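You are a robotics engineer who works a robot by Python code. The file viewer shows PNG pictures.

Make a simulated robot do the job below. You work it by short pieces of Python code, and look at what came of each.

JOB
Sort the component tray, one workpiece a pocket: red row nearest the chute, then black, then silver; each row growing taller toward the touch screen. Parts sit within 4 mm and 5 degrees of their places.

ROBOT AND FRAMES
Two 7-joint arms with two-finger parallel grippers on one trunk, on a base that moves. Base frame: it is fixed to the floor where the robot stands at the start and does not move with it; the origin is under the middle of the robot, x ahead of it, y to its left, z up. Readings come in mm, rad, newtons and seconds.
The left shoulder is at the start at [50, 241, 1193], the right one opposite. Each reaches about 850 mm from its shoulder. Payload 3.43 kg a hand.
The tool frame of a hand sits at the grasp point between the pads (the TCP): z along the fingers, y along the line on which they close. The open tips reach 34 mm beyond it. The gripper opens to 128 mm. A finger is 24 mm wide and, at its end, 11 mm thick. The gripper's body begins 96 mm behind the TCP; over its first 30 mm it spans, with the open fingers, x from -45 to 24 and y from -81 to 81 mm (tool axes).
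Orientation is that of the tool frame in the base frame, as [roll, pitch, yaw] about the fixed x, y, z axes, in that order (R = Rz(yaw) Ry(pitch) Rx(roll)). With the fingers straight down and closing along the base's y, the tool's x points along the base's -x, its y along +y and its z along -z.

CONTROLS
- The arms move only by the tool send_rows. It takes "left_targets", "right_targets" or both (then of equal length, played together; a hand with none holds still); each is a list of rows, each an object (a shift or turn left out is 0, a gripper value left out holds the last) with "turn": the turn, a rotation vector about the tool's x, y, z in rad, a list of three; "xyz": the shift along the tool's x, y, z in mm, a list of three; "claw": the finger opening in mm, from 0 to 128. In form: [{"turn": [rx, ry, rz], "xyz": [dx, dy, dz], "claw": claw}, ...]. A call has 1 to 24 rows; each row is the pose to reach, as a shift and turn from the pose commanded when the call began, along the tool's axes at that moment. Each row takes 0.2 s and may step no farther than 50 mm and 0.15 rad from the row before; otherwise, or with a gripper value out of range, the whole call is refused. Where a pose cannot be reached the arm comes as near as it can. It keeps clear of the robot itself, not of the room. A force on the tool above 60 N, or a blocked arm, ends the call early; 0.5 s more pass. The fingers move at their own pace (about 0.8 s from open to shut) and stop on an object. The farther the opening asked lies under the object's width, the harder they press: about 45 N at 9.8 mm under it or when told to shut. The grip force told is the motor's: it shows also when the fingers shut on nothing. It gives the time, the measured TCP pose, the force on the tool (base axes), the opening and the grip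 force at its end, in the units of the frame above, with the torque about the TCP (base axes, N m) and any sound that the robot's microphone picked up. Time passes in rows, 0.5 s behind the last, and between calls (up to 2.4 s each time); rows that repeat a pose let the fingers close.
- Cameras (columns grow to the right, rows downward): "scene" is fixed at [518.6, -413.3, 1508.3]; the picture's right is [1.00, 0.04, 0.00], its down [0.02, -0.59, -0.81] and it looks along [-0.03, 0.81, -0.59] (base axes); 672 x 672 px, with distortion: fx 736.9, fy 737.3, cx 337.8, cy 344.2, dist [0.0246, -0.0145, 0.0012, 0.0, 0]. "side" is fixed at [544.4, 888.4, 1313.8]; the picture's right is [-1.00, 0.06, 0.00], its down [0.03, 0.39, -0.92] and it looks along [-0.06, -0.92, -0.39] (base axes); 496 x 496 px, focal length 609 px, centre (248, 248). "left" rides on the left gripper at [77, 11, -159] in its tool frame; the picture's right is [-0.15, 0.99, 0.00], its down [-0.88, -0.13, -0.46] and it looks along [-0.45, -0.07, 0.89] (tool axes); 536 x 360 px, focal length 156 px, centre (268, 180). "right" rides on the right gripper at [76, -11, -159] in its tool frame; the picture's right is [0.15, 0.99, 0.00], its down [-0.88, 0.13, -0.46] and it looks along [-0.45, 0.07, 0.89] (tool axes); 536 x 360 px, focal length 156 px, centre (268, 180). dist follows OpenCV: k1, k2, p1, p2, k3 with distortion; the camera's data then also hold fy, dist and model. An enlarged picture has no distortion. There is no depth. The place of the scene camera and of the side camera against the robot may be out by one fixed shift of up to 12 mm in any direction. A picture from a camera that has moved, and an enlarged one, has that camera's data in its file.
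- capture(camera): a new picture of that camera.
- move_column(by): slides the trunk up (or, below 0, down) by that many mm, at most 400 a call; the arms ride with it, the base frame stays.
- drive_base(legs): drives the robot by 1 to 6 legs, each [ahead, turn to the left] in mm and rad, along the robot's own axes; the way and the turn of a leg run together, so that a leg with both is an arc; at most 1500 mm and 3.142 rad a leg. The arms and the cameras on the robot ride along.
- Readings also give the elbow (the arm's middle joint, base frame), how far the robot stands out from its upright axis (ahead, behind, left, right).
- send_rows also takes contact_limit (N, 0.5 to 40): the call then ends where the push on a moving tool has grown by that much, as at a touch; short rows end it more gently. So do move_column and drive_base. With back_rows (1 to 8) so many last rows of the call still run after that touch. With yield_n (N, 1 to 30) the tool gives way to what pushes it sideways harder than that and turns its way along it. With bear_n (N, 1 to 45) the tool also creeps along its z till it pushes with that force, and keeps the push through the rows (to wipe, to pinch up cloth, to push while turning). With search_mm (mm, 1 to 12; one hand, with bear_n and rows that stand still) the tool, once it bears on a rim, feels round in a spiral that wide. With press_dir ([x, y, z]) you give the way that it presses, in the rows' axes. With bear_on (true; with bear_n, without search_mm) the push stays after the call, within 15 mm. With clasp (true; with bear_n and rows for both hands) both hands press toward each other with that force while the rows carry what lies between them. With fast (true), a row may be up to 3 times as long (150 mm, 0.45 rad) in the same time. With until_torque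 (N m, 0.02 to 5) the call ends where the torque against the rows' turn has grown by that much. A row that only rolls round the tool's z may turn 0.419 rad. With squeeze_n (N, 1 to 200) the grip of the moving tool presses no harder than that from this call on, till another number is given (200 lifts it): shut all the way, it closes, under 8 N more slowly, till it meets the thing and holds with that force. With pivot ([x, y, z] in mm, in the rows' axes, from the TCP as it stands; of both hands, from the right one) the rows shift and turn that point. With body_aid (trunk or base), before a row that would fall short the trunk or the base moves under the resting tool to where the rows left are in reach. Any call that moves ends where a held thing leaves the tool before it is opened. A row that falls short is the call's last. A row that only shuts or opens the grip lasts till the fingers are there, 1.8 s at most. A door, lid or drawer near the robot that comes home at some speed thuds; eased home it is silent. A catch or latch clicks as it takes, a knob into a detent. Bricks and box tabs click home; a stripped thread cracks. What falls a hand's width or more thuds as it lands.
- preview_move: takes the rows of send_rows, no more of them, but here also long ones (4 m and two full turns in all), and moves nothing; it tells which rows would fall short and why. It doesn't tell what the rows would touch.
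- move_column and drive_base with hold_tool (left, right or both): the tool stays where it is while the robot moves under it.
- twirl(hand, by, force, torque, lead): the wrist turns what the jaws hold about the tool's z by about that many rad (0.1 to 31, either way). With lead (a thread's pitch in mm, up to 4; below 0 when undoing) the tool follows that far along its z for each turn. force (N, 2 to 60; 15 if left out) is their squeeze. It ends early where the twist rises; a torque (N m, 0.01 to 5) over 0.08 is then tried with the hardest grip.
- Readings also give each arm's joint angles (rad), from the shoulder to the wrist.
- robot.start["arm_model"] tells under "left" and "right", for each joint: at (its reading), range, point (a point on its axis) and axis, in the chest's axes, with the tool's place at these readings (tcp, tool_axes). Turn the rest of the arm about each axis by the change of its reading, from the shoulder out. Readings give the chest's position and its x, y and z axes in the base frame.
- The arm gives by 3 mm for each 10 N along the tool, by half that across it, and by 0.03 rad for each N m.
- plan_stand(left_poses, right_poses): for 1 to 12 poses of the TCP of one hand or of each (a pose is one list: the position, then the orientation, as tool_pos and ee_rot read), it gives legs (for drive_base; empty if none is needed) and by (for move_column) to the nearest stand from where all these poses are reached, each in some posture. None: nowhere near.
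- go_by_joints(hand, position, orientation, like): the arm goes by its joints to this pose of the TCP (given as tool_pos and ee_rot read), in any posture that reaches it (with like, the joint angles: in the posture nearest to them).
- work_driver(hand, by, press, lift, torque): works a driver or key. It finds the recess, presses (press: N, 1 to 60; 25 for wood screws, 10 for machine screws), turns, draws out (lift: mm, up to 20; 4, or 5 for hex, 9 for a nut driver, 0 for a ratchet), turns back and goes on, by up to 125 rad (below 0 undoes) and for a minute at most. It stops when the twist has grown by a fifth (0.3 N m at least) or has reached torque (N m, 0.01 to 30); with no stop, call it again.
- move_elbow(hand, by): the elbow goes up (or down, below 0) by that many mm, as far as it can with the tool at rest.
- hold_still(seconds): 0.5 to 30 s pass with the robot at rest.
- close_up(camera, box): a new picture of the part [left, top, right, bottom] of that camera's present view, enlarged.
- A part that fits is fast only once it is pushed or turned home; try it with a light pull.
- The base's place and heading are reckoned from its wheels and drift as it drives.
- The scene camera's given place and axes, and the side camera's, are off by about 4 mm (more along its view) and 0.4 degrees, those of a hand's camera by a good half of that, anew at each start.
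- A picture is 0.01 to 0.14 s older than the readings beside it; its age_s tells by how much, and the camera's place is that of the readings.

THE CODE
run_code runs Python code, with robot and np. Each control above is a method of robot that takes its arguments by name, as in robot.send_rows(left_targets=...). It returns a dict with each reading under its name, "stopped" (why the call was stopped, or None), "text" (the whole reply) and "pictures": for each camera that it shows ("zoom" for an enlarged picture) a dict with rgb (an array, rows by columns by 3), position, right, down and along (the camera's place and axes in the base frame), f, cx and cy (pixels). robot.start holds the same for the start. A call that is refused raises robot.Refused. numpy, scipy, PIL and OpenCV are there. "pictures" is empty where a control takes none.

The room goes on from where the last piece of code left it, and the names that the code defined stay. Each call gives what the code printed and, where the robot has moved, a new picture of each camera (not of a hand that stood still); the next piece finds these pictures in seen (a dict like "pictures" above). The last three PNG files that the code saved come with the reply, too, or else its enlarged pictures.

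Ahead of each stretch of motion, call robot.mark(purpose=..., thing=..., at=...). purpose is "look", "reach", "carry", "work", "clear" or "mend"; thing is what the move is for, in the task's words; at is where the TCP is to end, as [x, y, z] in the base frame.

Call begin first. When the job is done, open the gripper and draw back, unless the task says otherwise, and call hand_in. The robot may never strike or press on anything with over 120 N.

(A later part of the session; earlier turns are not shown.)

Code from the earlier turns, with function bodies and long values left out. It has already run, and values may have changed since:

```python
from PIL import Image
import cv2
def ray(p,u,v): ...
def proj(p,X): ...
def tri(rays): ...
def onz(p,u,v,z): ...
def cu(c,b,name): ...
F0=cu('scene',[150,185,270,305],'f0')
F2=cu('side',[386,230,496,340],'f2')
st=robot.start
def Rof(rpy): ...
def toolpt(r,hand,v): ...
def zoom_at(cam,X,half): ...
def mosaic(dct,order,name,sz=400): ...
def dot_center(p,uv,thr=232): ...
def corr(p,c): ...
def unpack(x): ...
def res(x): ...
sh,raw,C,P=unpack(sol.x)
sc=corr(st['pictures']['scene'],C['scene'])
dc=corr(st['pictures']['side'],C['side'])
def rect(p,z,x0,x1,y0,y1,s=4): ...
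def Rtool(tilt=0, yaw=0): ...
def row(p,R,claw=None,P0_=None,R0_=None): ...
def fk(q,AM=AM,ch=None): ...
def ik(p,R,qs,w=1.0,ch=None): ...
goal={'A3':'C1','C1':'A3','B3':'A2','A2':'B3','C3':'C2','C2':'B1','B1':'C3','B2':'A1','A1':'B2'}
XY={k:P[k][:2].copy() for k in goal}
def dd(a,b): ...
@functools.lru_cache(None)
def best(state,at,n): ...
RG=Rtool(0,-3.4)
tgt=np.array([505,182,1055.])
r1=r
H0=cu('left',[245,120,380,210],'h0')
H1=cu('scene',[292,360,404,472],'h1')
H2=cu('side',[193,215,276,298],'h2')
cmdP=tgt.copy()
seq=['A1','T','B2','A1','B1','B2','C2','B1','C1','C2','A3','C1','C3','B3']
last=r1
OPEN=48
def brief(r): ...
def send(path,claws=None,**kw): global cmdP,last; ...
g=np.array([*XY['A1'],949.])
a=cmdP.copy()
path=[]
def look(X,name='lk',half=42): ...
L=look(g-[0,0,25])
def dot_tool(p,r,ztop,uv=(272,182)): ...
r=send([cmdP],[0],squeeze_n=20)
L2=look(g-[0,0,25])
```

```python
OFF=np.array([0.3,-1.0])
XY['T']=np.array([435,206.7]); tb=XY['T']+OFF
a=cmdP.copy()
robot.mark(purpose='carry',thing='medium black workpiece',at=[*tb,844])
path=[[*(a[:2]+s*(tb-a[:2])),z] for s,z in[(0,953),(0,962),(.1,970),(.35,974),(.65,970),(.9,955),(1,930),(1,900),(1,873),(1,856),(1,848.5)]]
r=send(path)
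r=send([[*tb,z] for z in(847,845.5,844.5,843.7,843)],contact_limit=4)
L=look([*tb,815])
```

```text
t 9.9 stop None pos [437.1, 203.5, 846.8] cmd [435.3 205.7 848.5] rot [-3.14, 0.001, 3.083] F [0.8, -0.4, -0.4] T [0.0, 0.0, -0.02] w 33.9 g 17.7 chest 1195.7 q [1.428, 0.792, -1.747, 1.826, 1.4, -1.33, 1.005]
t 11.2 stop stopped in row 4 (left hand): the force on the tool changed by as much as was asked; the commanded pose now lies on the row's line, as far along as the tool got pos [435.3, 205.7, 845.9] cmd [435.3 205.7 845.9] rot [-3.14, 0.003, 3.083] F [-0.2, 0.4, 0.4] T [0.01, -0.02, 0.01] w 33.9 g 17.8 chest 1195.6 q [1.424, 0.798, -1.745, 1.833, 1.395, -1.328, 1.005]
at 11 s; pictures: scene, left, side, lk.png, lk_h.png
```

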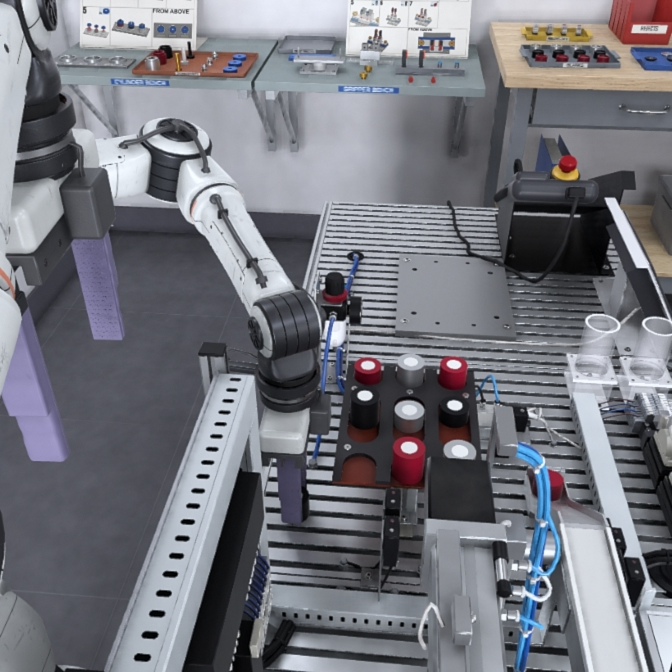

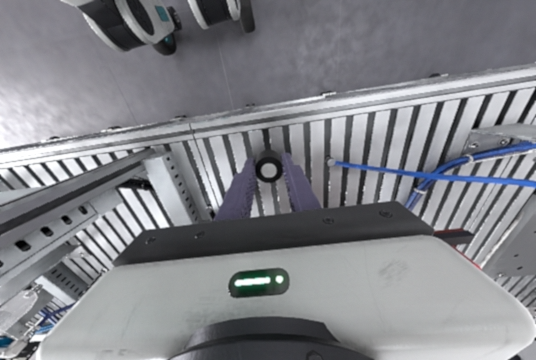

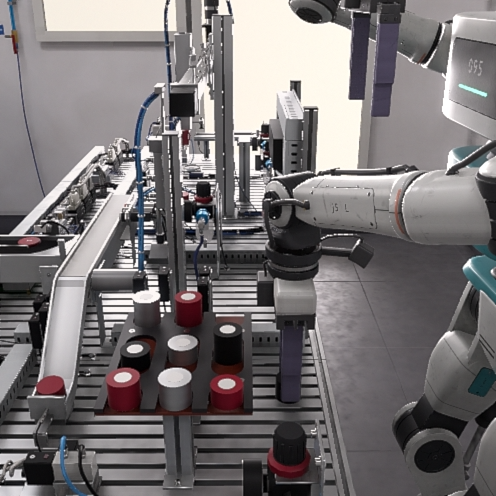

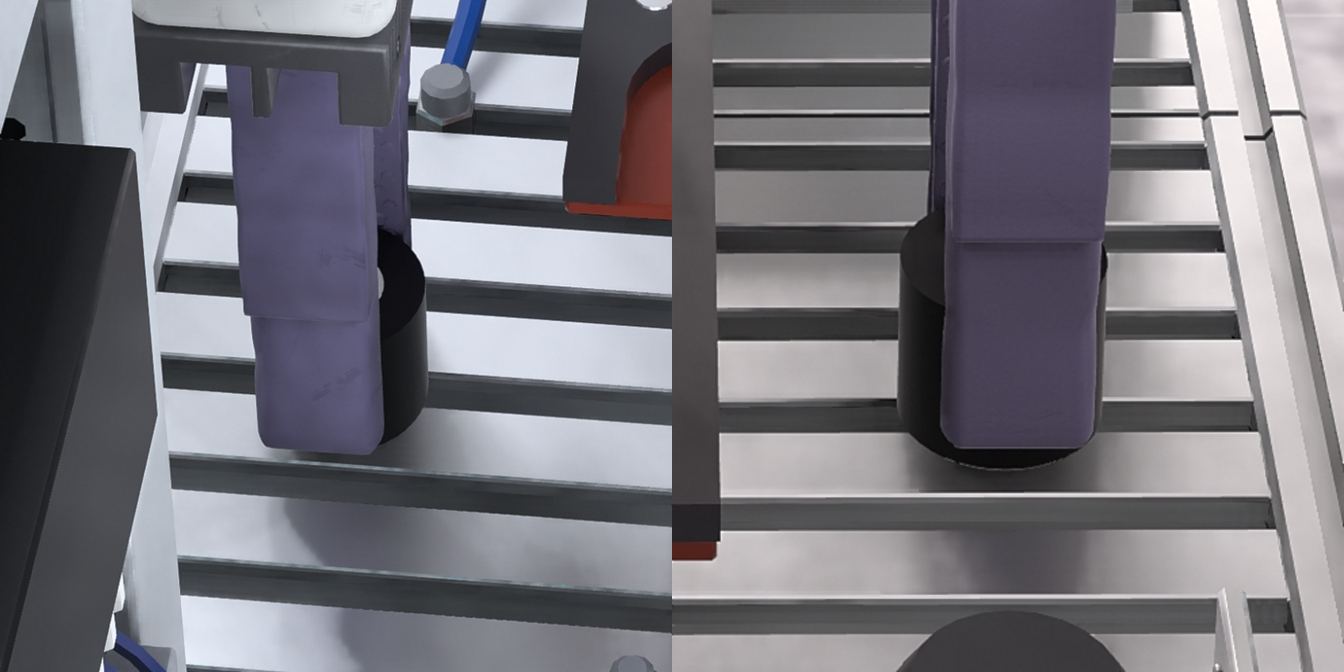

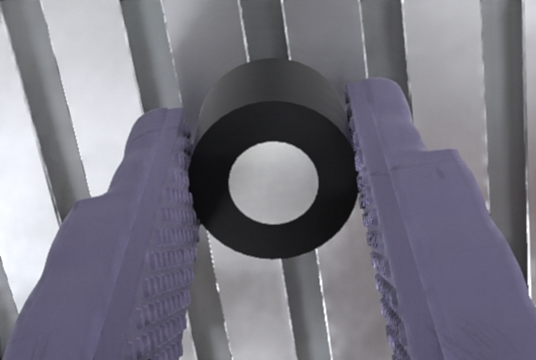

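```python
TB=cmdP.copy()
robot.mark(purpose='clear',thing='medium black workpiece',at=[*TB[:2],880])
r=send([TB,TB+[0,0,2],TB+[0,0,14],TB+[0,0,34]],[OPEN]*4)
g=np.array([*(XY['B2']+OFF),945.5]); a=cmdP.copy()
robot.mark(purpose='reach',thing='short silver workpiece',at=g.tolist())
path=[[*(a[:2]+s*(g[:2]-a[:2])),z] for s,z in[(0,895),(0,928),(.02,962),(.1,987),(.3,998),(.55,1000),(.78,997),(.93,990),(.99,980),(1,969),(1,959),(1,951),(1,947),(1,945.5)]]
r=send(path)
L=look(g-[0,0,25]); print(dot_tool(L[2],last,924.7,(272,170)))
```

```text
t 12.9 stop None pos [435.2, 204.9, 880.4] cmd [435.3 205.7 879.9] rot [-3.14, 0.003, 3.083] F [0.8, -0.6, -0.4] T [-0.01, 0.04, -0.01] w 47.7 g 0.0 chest 1195.7 q [1.477, 0.817, -1.705, 1.869, 1.447, -1.395, 1.009]
t 16.1 stop None pos [573.9, 260.9, 945.3] cmd [573.2 259.5 945.5] rot [-3.14, 0.001, 3.083] F [-0.7, 0.3, 0.3] T [0.02, 0.01, 0.01] w 47.7 g 0.0 chest 1195.2 q [1.573, 0.632, -1.62, 1.213, 1.588, -1.525, 0.522]
(array([ 0.42,  2.35, 20.6 ]), array([281.4, 173.8]), array([121.9, 167.5]))
at 16 s; pictures: scene, left, side, lk.png, lk_h.png
```

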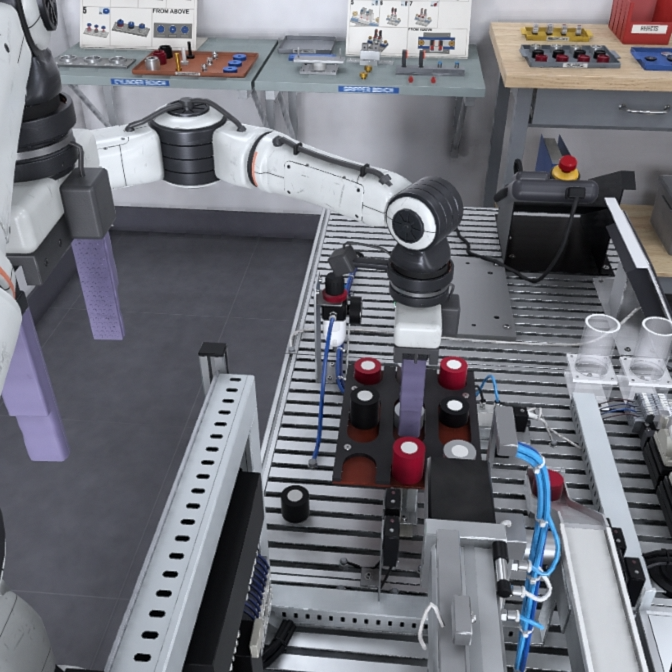

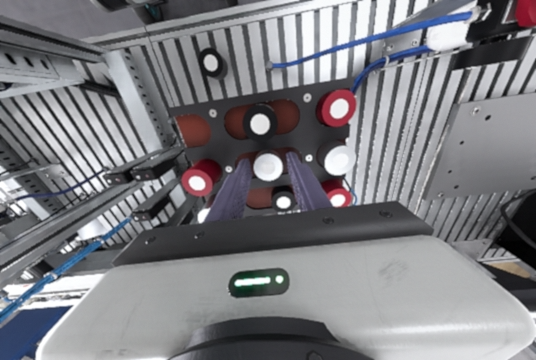

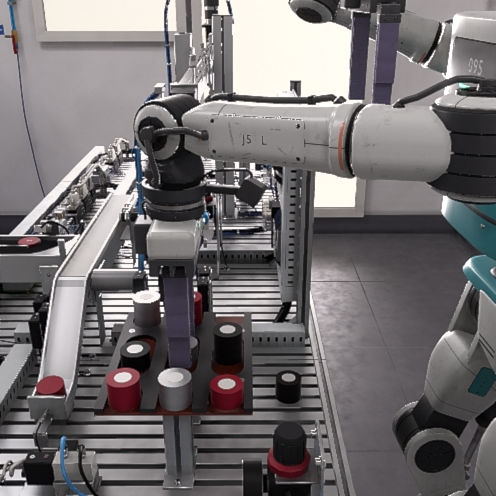

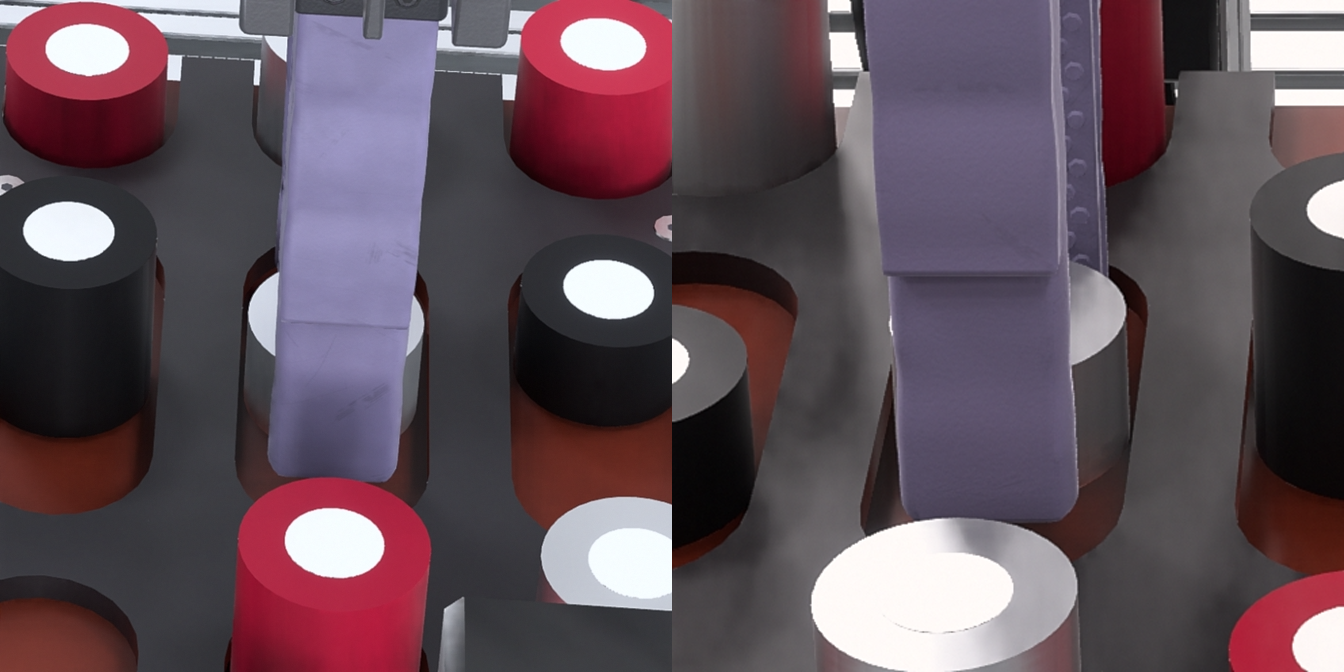

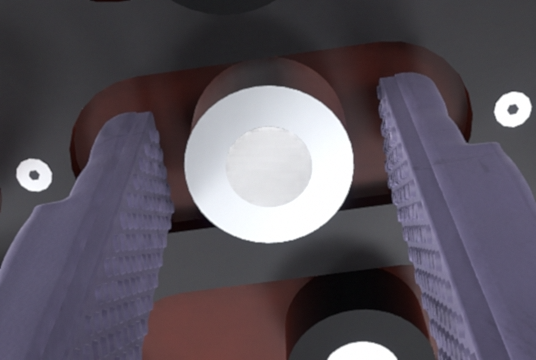

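```python
def pocket_view(k,name='pv',z=908.3):
    X=np.array([*XY[k],z]); ims=[]
    for cam,base,h in(('scene',sc,40),('side',dc,36)):
        u,v=proj(base,X)
        p=corr(robot.close_up(camera=cam,box=[float(u-h),float(v-h),float(u+h),float(v+h)])['pictures']['zoom'],C[cam])
        im=rect(p,z,X[0]-30,X[0]+30,X[1]-30,X[1]+30,10); im=(255*(im/255.)**0.6).astype(np.uint8)
        cv2.circle(im,(300,300),175,(0,255,0),1); cv2.circle(im,(300,300),2,(0,255,0),1); ims.append(im)
    Image.fromarray(np.hstack(ims)).save(name+'.png')
pocket_view('A1')
def arc(a,b,ztop,up,down,step=30):
    # rise, cross on a rounded path, sink; up/down are the heights of the straight ends
    a=np.array(a,float);b=np.array(b,float); D_=np.linalg.norm(b[:2]-a[:2])
    n=max(4,int(np.ceil(D_/step))+2)
    path=[[*a[:2],z] for z in up]
    for i in range(1,n+1):
        t=i/(n+0.35); s=t**3*(10-15*t+6*t*t)*.5+.5*(3*t*t-2*t**3)
        path.append([*(a[:2]+s*(b[:2]-a[:2])), ztop-12+18*np.sin(np.pi*min(1,(i-.2)/n))**.7])
    return path+[[*b[:2],z] for z in down]
def grip():
    global GZ,GP
    r=send([cmdP],[0],squeeze_n=20); GZ=r['left_tool_pos'][2]; GP=np.array(r['left_tool_pos'])
    assert 31<r['left_width']<37
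def carry(k,thing,adj=(0,0)):
    b=np.array([*(XY[k]+OFF+adj),GZ])
    robot.mark(purpose='carry',thing=thing,at=b.tolist())
    return send(arc(cmdP,b,GZ+55,[GZ+4,GZ+16,GZ+36],[GZ+29,GZ+18,GZ+12,GZ+9]))
grip()
carry('A1','short silver workpiece')
L=look(cmdP-[0,0,30])
```

```text
t 17.4 stop None pos [573.9, 260.8, 945.2] cmd [573.2 259.5 945.5] rot [-3.14, 0.001, 3.083] F [-0.4, 0.1, -0.3] T [0.01, 0.02, -0.01] w 34.2 g 17.1 chest 1195.2 q [1.573, 0.632, -1.62, 1.213, 1.588, -1.525, 0.522]
t 20.3 stop None pos [513.9, 179.4, 954.4] cmd [514.2 178.7 954.2] rot [-3.14, 0.001, 3.083] F [-0.2, 0.5, -0.3] T [0.0, 0.01, 0.0] w 34.2 g 17.4 chest 1192.7 q [1.592, 0.613, -1.611, 1.525, 1.588, -1.543, 0.852]
at 20 s; pictures: scene, left, side, pv.png, lk.png, lk_h.png
```

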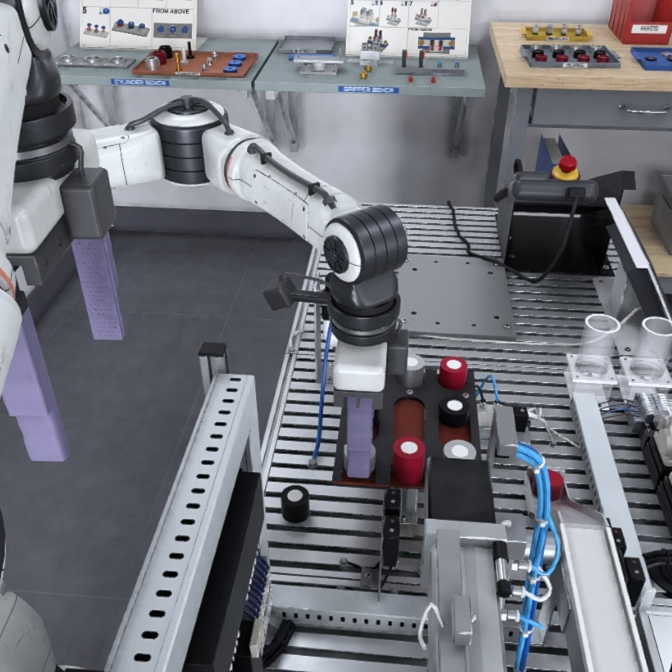

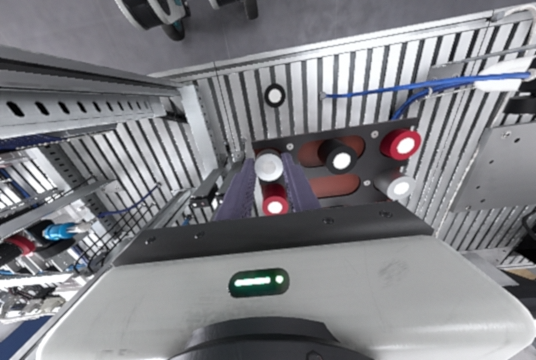

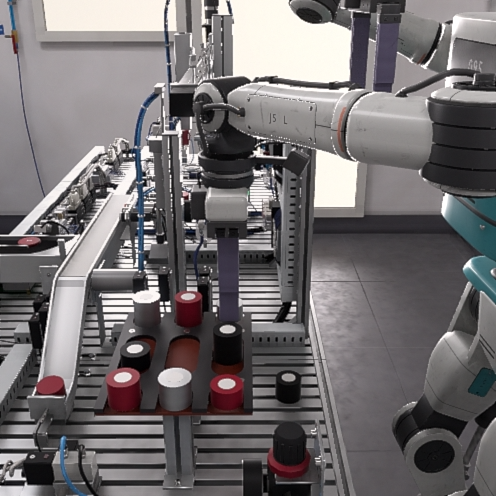

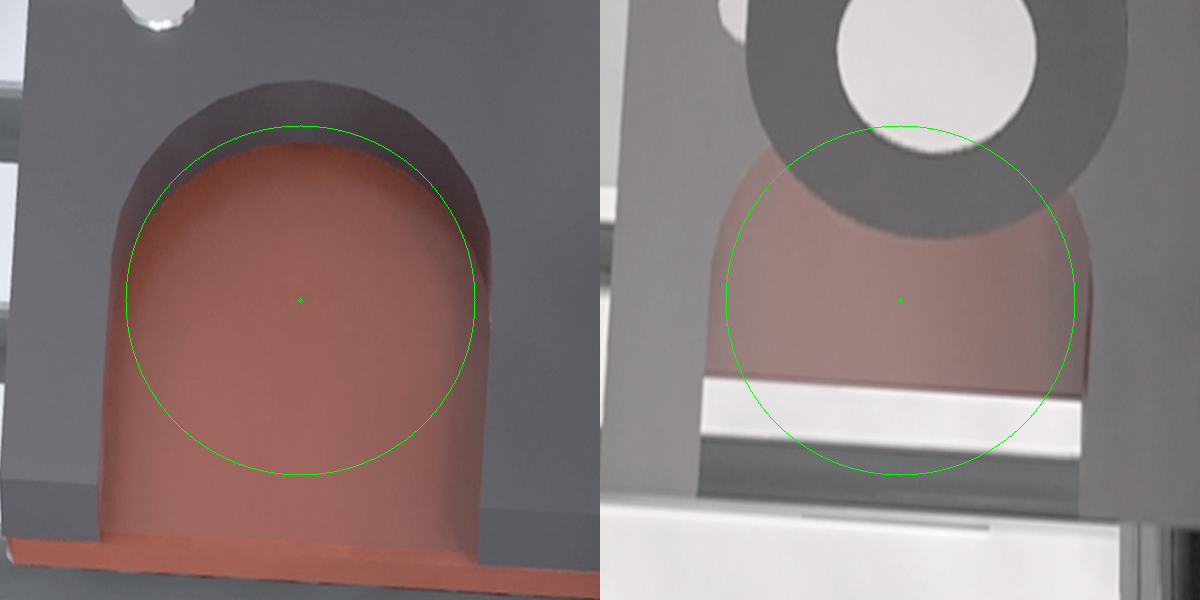

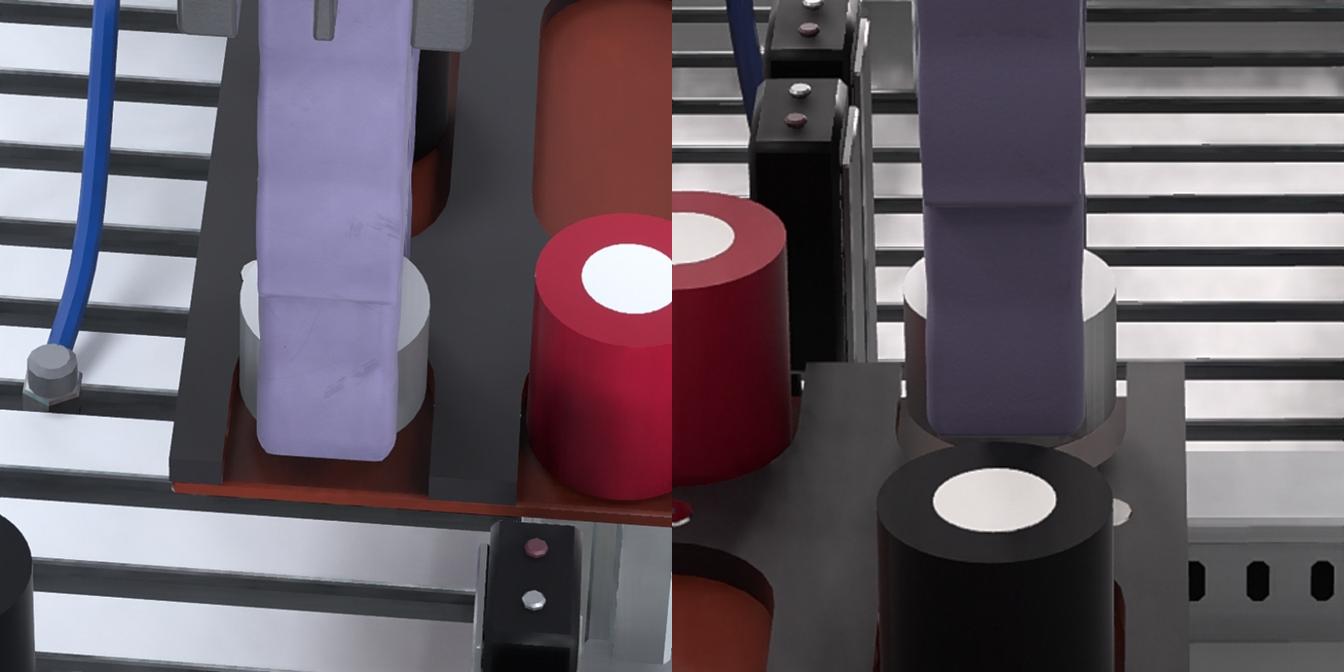

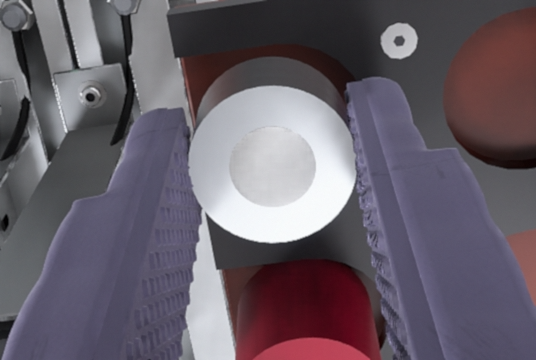

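```python
def lower(adj=(0,0)):
    xy=cmdP[:2]+adj
    r=send([[*xy,GZ+d] for d in(7,4.5,2.2,.6,-.4,-1.1)],contact_limit=4)
    print('height over pick height',round(r['left_tool_pos'][2]-GZ,1))
    return r['left_tool_pos'][2]-GZ<2.2
print(lower((0.2,0.6)))
L=look(cmdP-[0,0,25])
```

```text
t 21.8 stop None pos [515.2, 178.9, 946.1] cmd [514.4 179.3 944.1] rot [-3.14, 0.003, 3.083] F [0.1, -0.4, 1.1] T [-0.02, 0.07, 0.0] w 34.2 g 17.1 chest 1192.8 q [1.576, 0.614, -1.616, 1.522, 1.576, -1.529, 0.85]
height over pick height 0.9
True
at 22 s; pictures: scene, left, side, lk.png, lk_h.png
```

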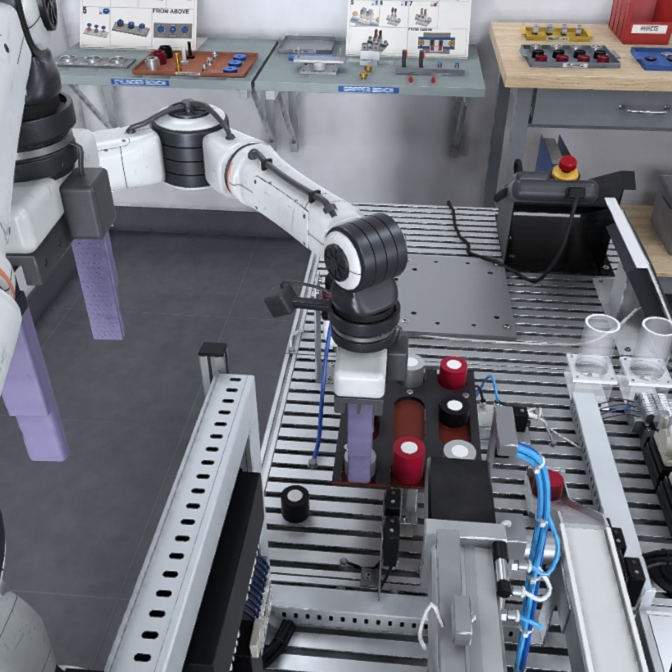

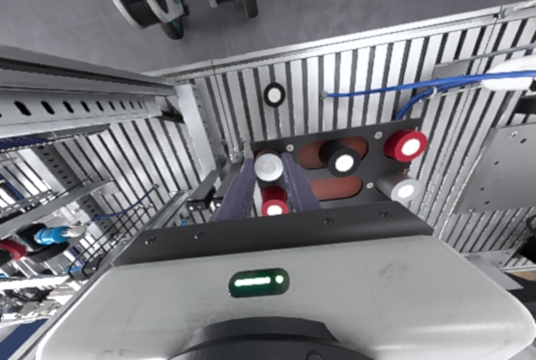

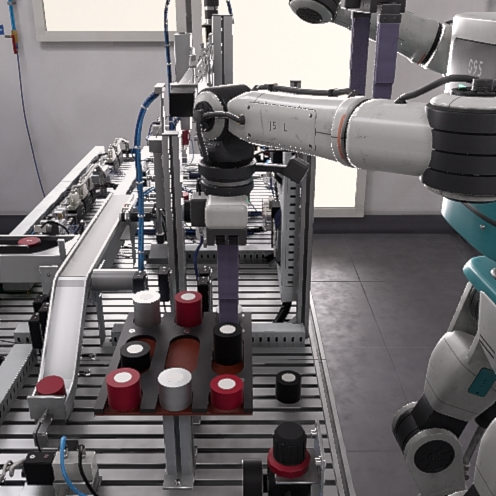

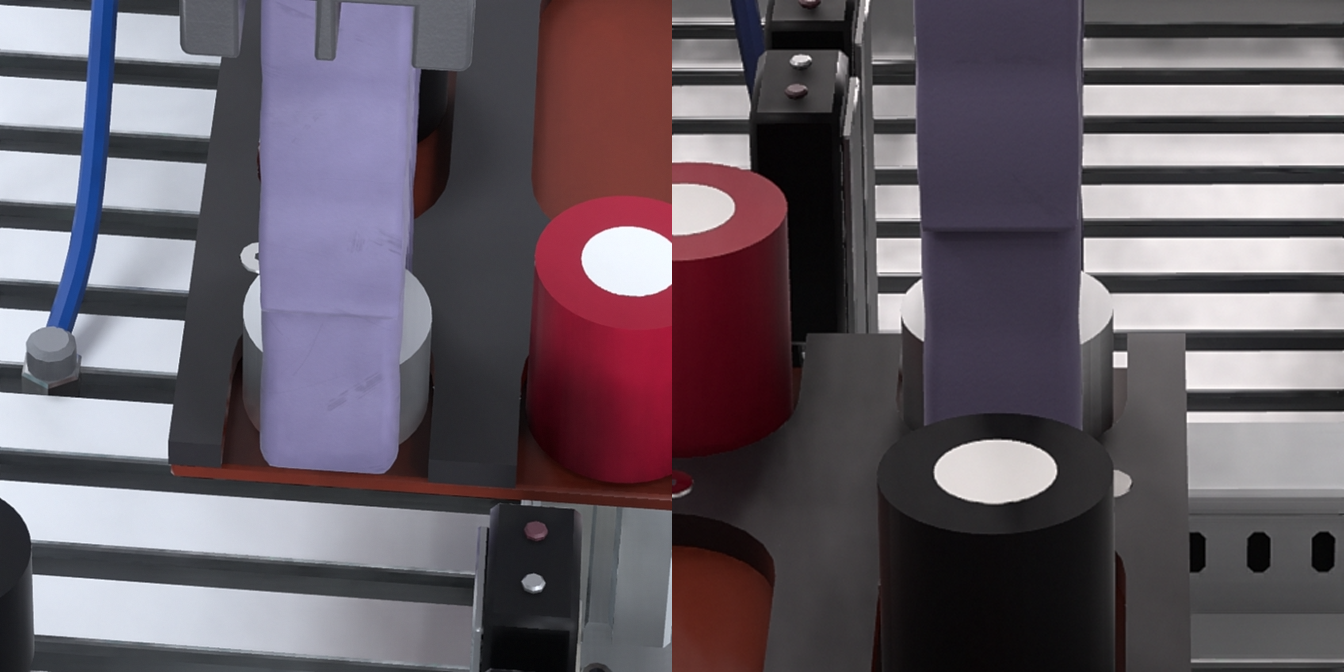

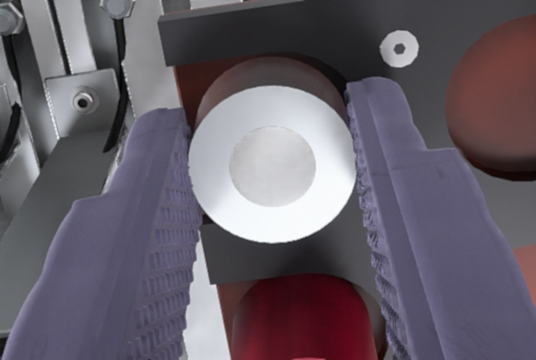

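```python
GH={'short':945.5,'medium':949.,'tall':956.}; TOP={'short':924.7,'medium':933.7,'tall':942.9}
def clear(thing,z=986):
    a=cmdP.copy(); robot.mark(purpose='clear',thing=thing,at=[*a[:2],z])
    return send([a]+[[*a[:2],a[2]+s*(z-a[2])] for s in(.15,.6,1)],[OPEN]*4)
def reach(k,thing,xy=None):
    g=np.array([*((XY[k] if xy is None else xy)+OFF),GH[thing.split()[0]]]); a=cmdP.copy()
    robot.mark(purpose='reach',thing=thing,at=g.tolist())
    n=max(3,int(np.ceil(np.linalg.norm(g[:2]-a[:2])/30))+1); path=[]
    for i in range(1,n+1):
        t=i/(n+.35); s=3*t*t-2*t**3
        path.append([*(a[:2]+s*(g[:2]-a[:2])),985+11*np.sin(np.pi*i/(n+.05))**.7])
    return send(path+[[*g[:2],g[2]+s*(985-g[2])] for s in(.68,.33,.1,0)])
def where(k,size,cams_=('scene',),show=None):
    X=np.array([*XY[k],TOP[size]]); out=[]
    for cam in cams_:
        base={'scene':sc,'side':dc}[cam]; u,v=proj(base,X); h=45
        p=corr(robot.close_up(camera=cam,box=[float(u-h),float(v-h),float(u+h),float(v+h)])['pictures']['zoom'],C[cam])
        e=dot_center(p,proj(p,X)); Y=onz(p,e[0][0]+.5,e[0][1]+.5,X[2])
        print(k,size,cam,'off',(Y-X)[:2].round(1),'dot dia',round(e[1][1]*np.linalg.norm(X-p['position'])/p['f'],1)); out.append(Y)
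    return out[0][:2]
clear('short silver workpiece')
reach('B1','tall red workpiece')
where('A1','short')
grip()
carry('B2','tall red workpiece')
L=look(cmdP-[0,0,35])
```

```text
t 23.5 stop None pos [515.8, 178.0, 985.4] cmd [514.4 179.3 986. ] rot [-3.14, 0.003, 3.083] F [0.2, 0.2, -0.3] T [0.0, -0.01, 0.05] w 48.0 g 0.0 chest 1193.1 q [1.651, 0.607, -1.602, 1.511, 1.635, -1.588, 0.846]
t 25.3 stop None pos [568.1, 174.7, 956.3] cmd [568.1 175.4 956. ] rot [-3.14, 0.003, 3.083] F [0.3, 0.5, -0.7] T [0.03, 0.01, 0.03] w 48.0 g 0.3 chest 1193.2 q [1.583, 0.475, -1.6, 1.227, 1.588, -1.552, 0.693]
A1 short scene off [0.6 0.4] dot dia 18.2
t 26.8 stop None pos [568.1, 174.8, 956.3] cmd [568.1 175.4 956. ] rot [-3.14, 0.003, 3.083] F [-0.3, 1.2, -0.9] T [0.03, 0.01, 0.02] w 34.1 g 17.6 chest 1193.2 q [1.583, 0.475, -1.6, 1.227, 1.588, -1.552, 0.693]
t 29.5 stop None pos [572.7, 260.1, 965.7] cmd [573.2 259.5 965.3] rot [-3.14, 0.001, 3.083] F [0.5, 0.2, 0.6] T [0.01, 0.0, 0.03] w 34.1 g 17.4 chest 1193.0 q [1.606, 0.634, -1.606, 1.22, 1.6, -1.566, 0.527]
at 30 s; pictures: scene, left, side, lk.png, lk_h.png
```

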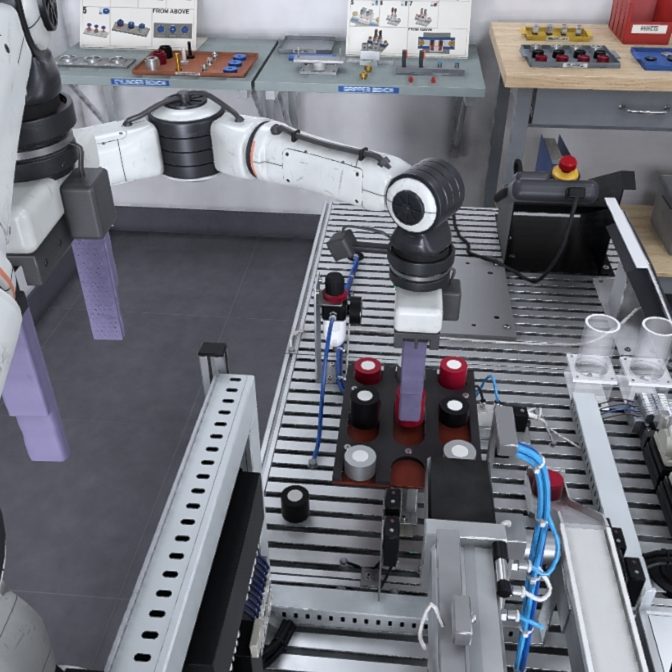

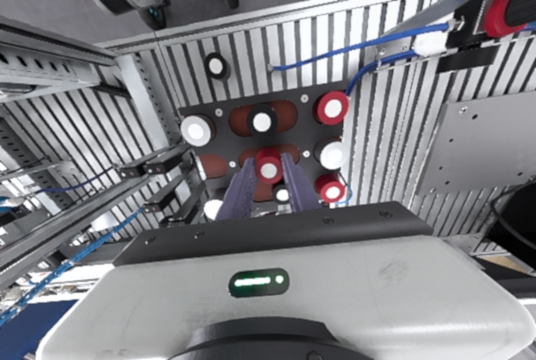

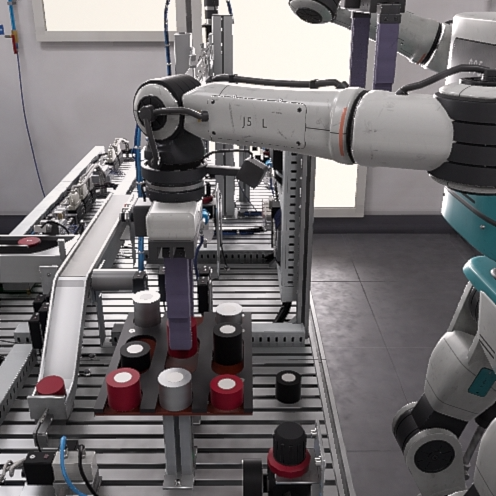

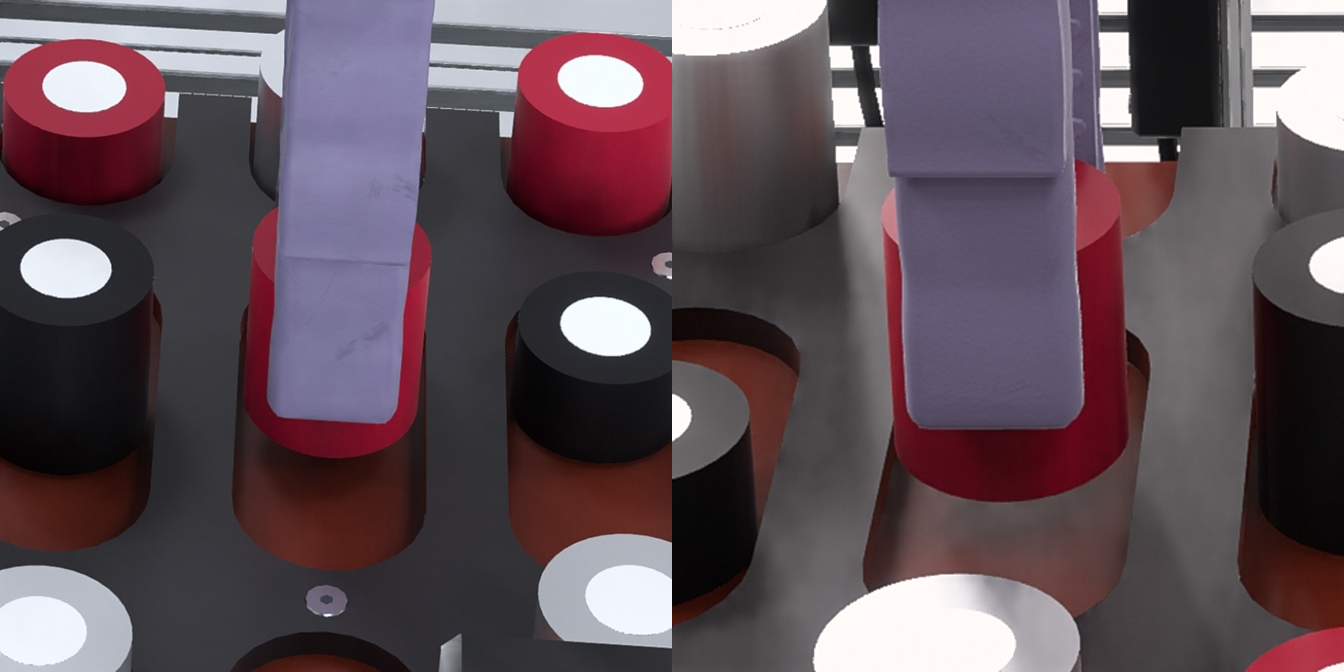

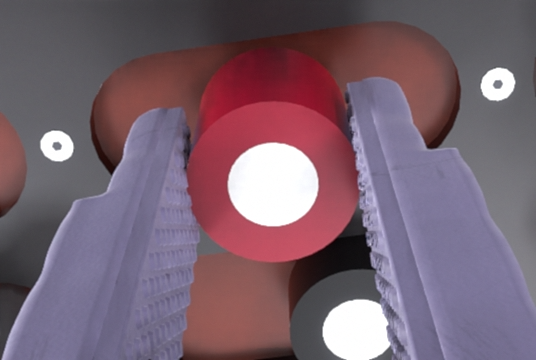

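```python
assert lower()
clear('tall red workpiece')
reach('C2','short black workpiece')
TMP=where('B2','tall'); pocket_view('B1')
grip()
carry('B1','short black workpiece',adj=(0.3,0.6))
L=look(cmdP-[0,0,35])
```

```text
t 31.1 stop None pos [573.2, 260.5, 957.4] cmd [573.2 259.5 955.2] rot [-3.14, 0.001, 3.083] F [0.1, 0.1, -0.4] T [0.01, 0.0, 0.01] w 34.1 g 17.1 chest 1193.0 q [1.588, 0.634, -1.607, 1.218, 1.593, -1.55, 0.525]
height over pick height 1.1
t 32.8 stop None pos [572.5, 258.0, 988.5] cmd [573.2 259.5 986. ] rot [-3.14, 0.003, 3.083] F [0.1, 0.5, 1.0] T [-0.01, 0.01, 0.01] w 47.9 g 0.1 chest 1193.0 q [1.634, 0.63, -1.581, 1.215, 1.607, -1.613, 0.525]
t 34.7 stop None pos [628.9, 269.0, 945.8] cmd [628.7 269.8 945.5] rot [-3.14, 0.001, 3.083] F [0.6, 0.4, -0.3] T [0.0, -0.01, 0.02] w 47.9 g 0.0 chest 1192.4 q [1.564, 0.433, -1.604, 0.778, 1.592, -1.541, 0.286]
B2 tall scene off [ 0.2 -0.2] dot dia 17.7
t 36.0 stop None pos [628.9, 269.0, 945.8] cmd [628.7 269.8 945.5] rot [-3.14, 0.001, 3.083] F [0.9, -0.4, 0.5] T [0.03, 0.0, 0.01] w 33.7 g 18.0 chest 1192.4 q [1.564, 0.433, -1.604, 0.777, 1.592, -1.541, 0.286]
t 38.9 stop None pos [566.3, 176.4, 956.3] cmd [568.4 176.  954.8] rot [-3.14, 0.001, 3.083] F [-0.1, 0.1, -0.1] T [-0.02, -0.01, -0.01] w 33.7 g 17.6 chest 1195.3 q [1.585, 0.48, -1.607, 1.232, 1.592, -1.545, 0.693]
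at 39 s; pictures: scene, left, side, pv.png, lk.png, lk_h.png
```

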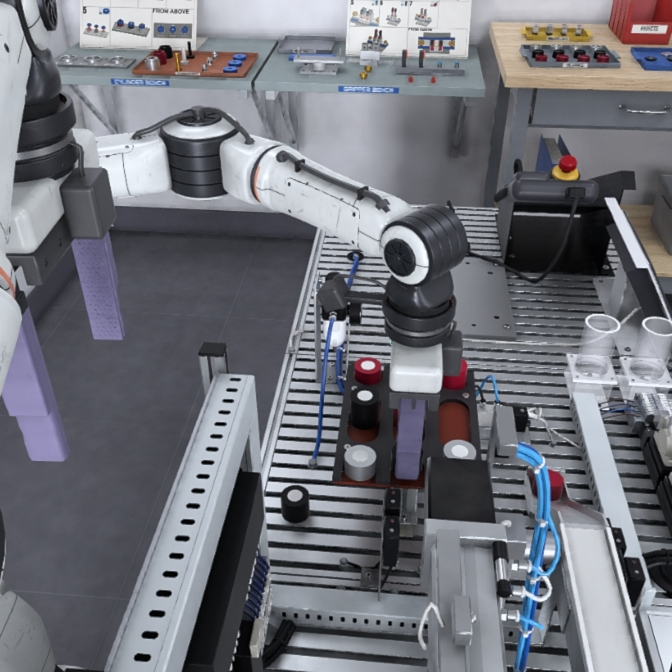

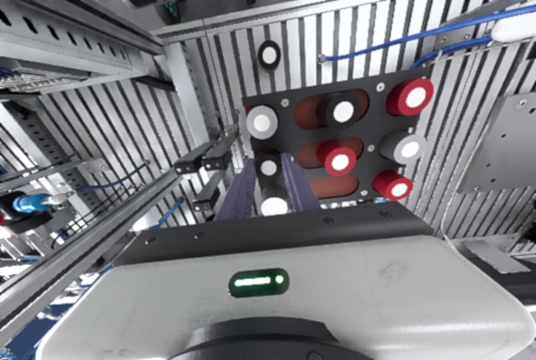

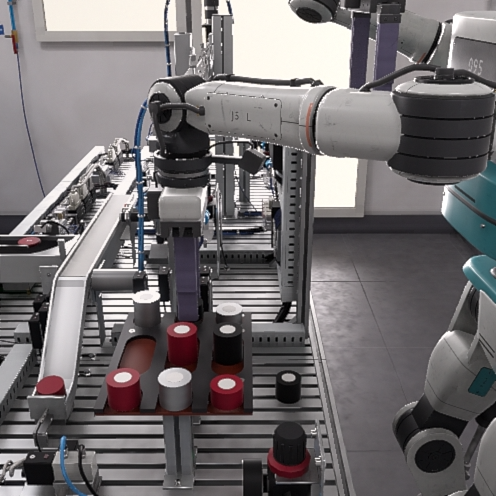

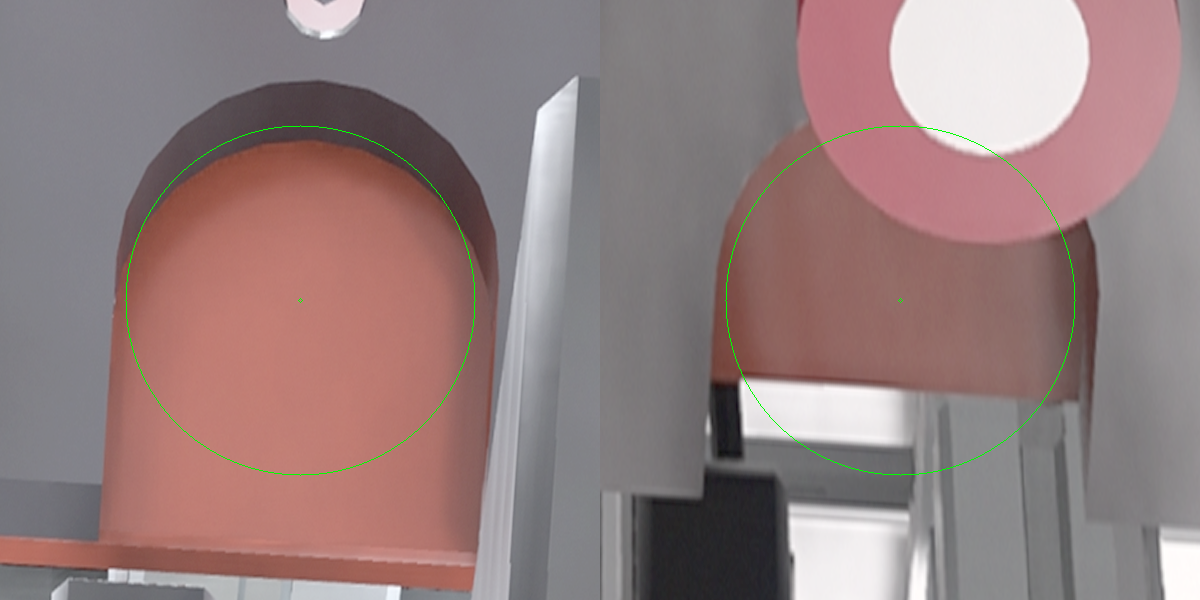

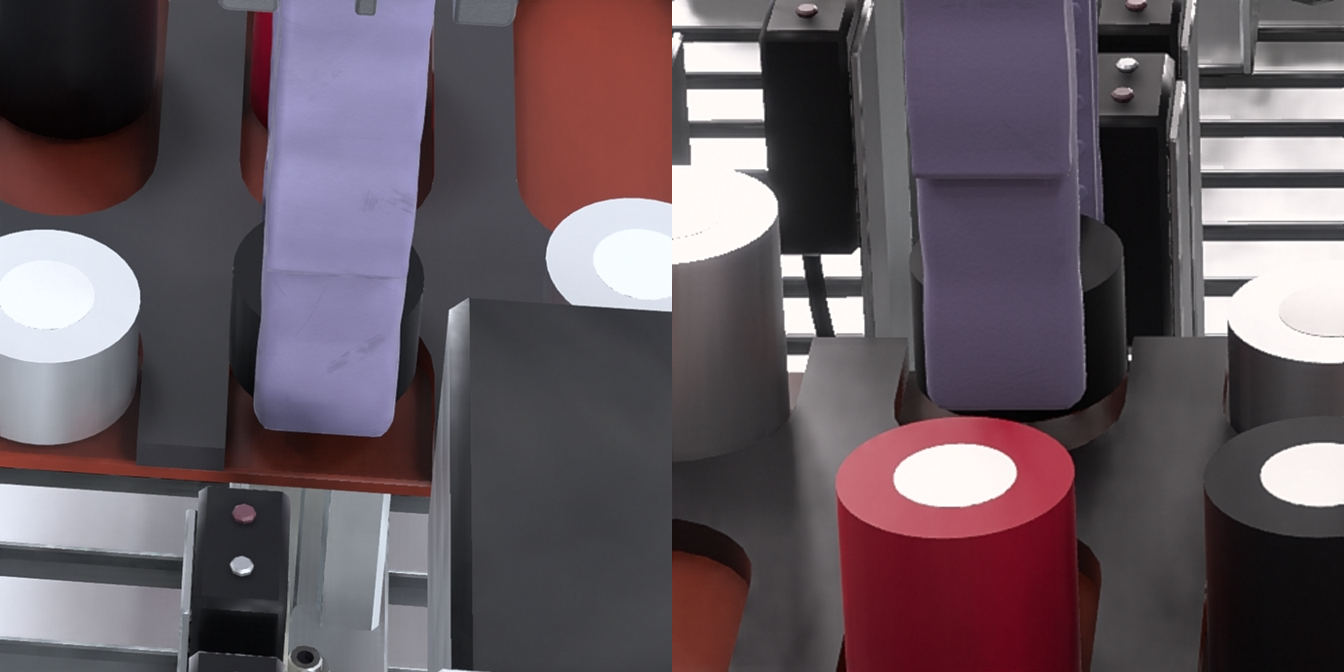

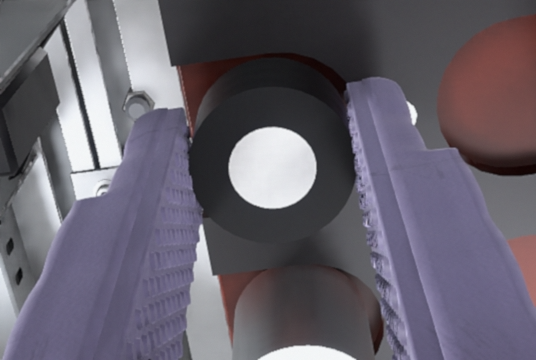

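```python
print(last['chest position'],last['chest axes'],last['robot x, y, heading'])
xy=cmdP[:2]+[0.4,0]
r=send([[*xy,GZ+d] for d in(7.5,6)],contact_limit=4)
print(last['chest position'],last['chest axes'],last['robot x, y, heading'])
L=look(cmdP-[0,0,32])
```

```text
[1.0, 0.4, 1195.3] [[1.0, 0.0, 0.0], [0.0, 1.0, 0.0], [0.0, 0.0, 1.0]] [-0.3, 0.6, 0.002]
t 39.8 stop None pos [567.7, 175.8, 952.1] cmd [568.8 176.  951.8] rot [-3.14, 0.001, 3.083] F [0.5, 0.1, -0.3] T [-0.02, -0.04, 0.01] w 33.7 g 18.0 chest 1195.3 q [1.578, 0.475, -1.609, 1.223, 1.588, -1.539, 0.688]
[1.0, 0.4, 1195.3] [[1.0, 0.0, 0.0], [0.0, 1.0, 0.0], [0.0, 0.0, 1.0]] [-0.3, 0.6, 0.002]
at 40 s; pictures: scene, left, side, lk.png, lk_h.png
```

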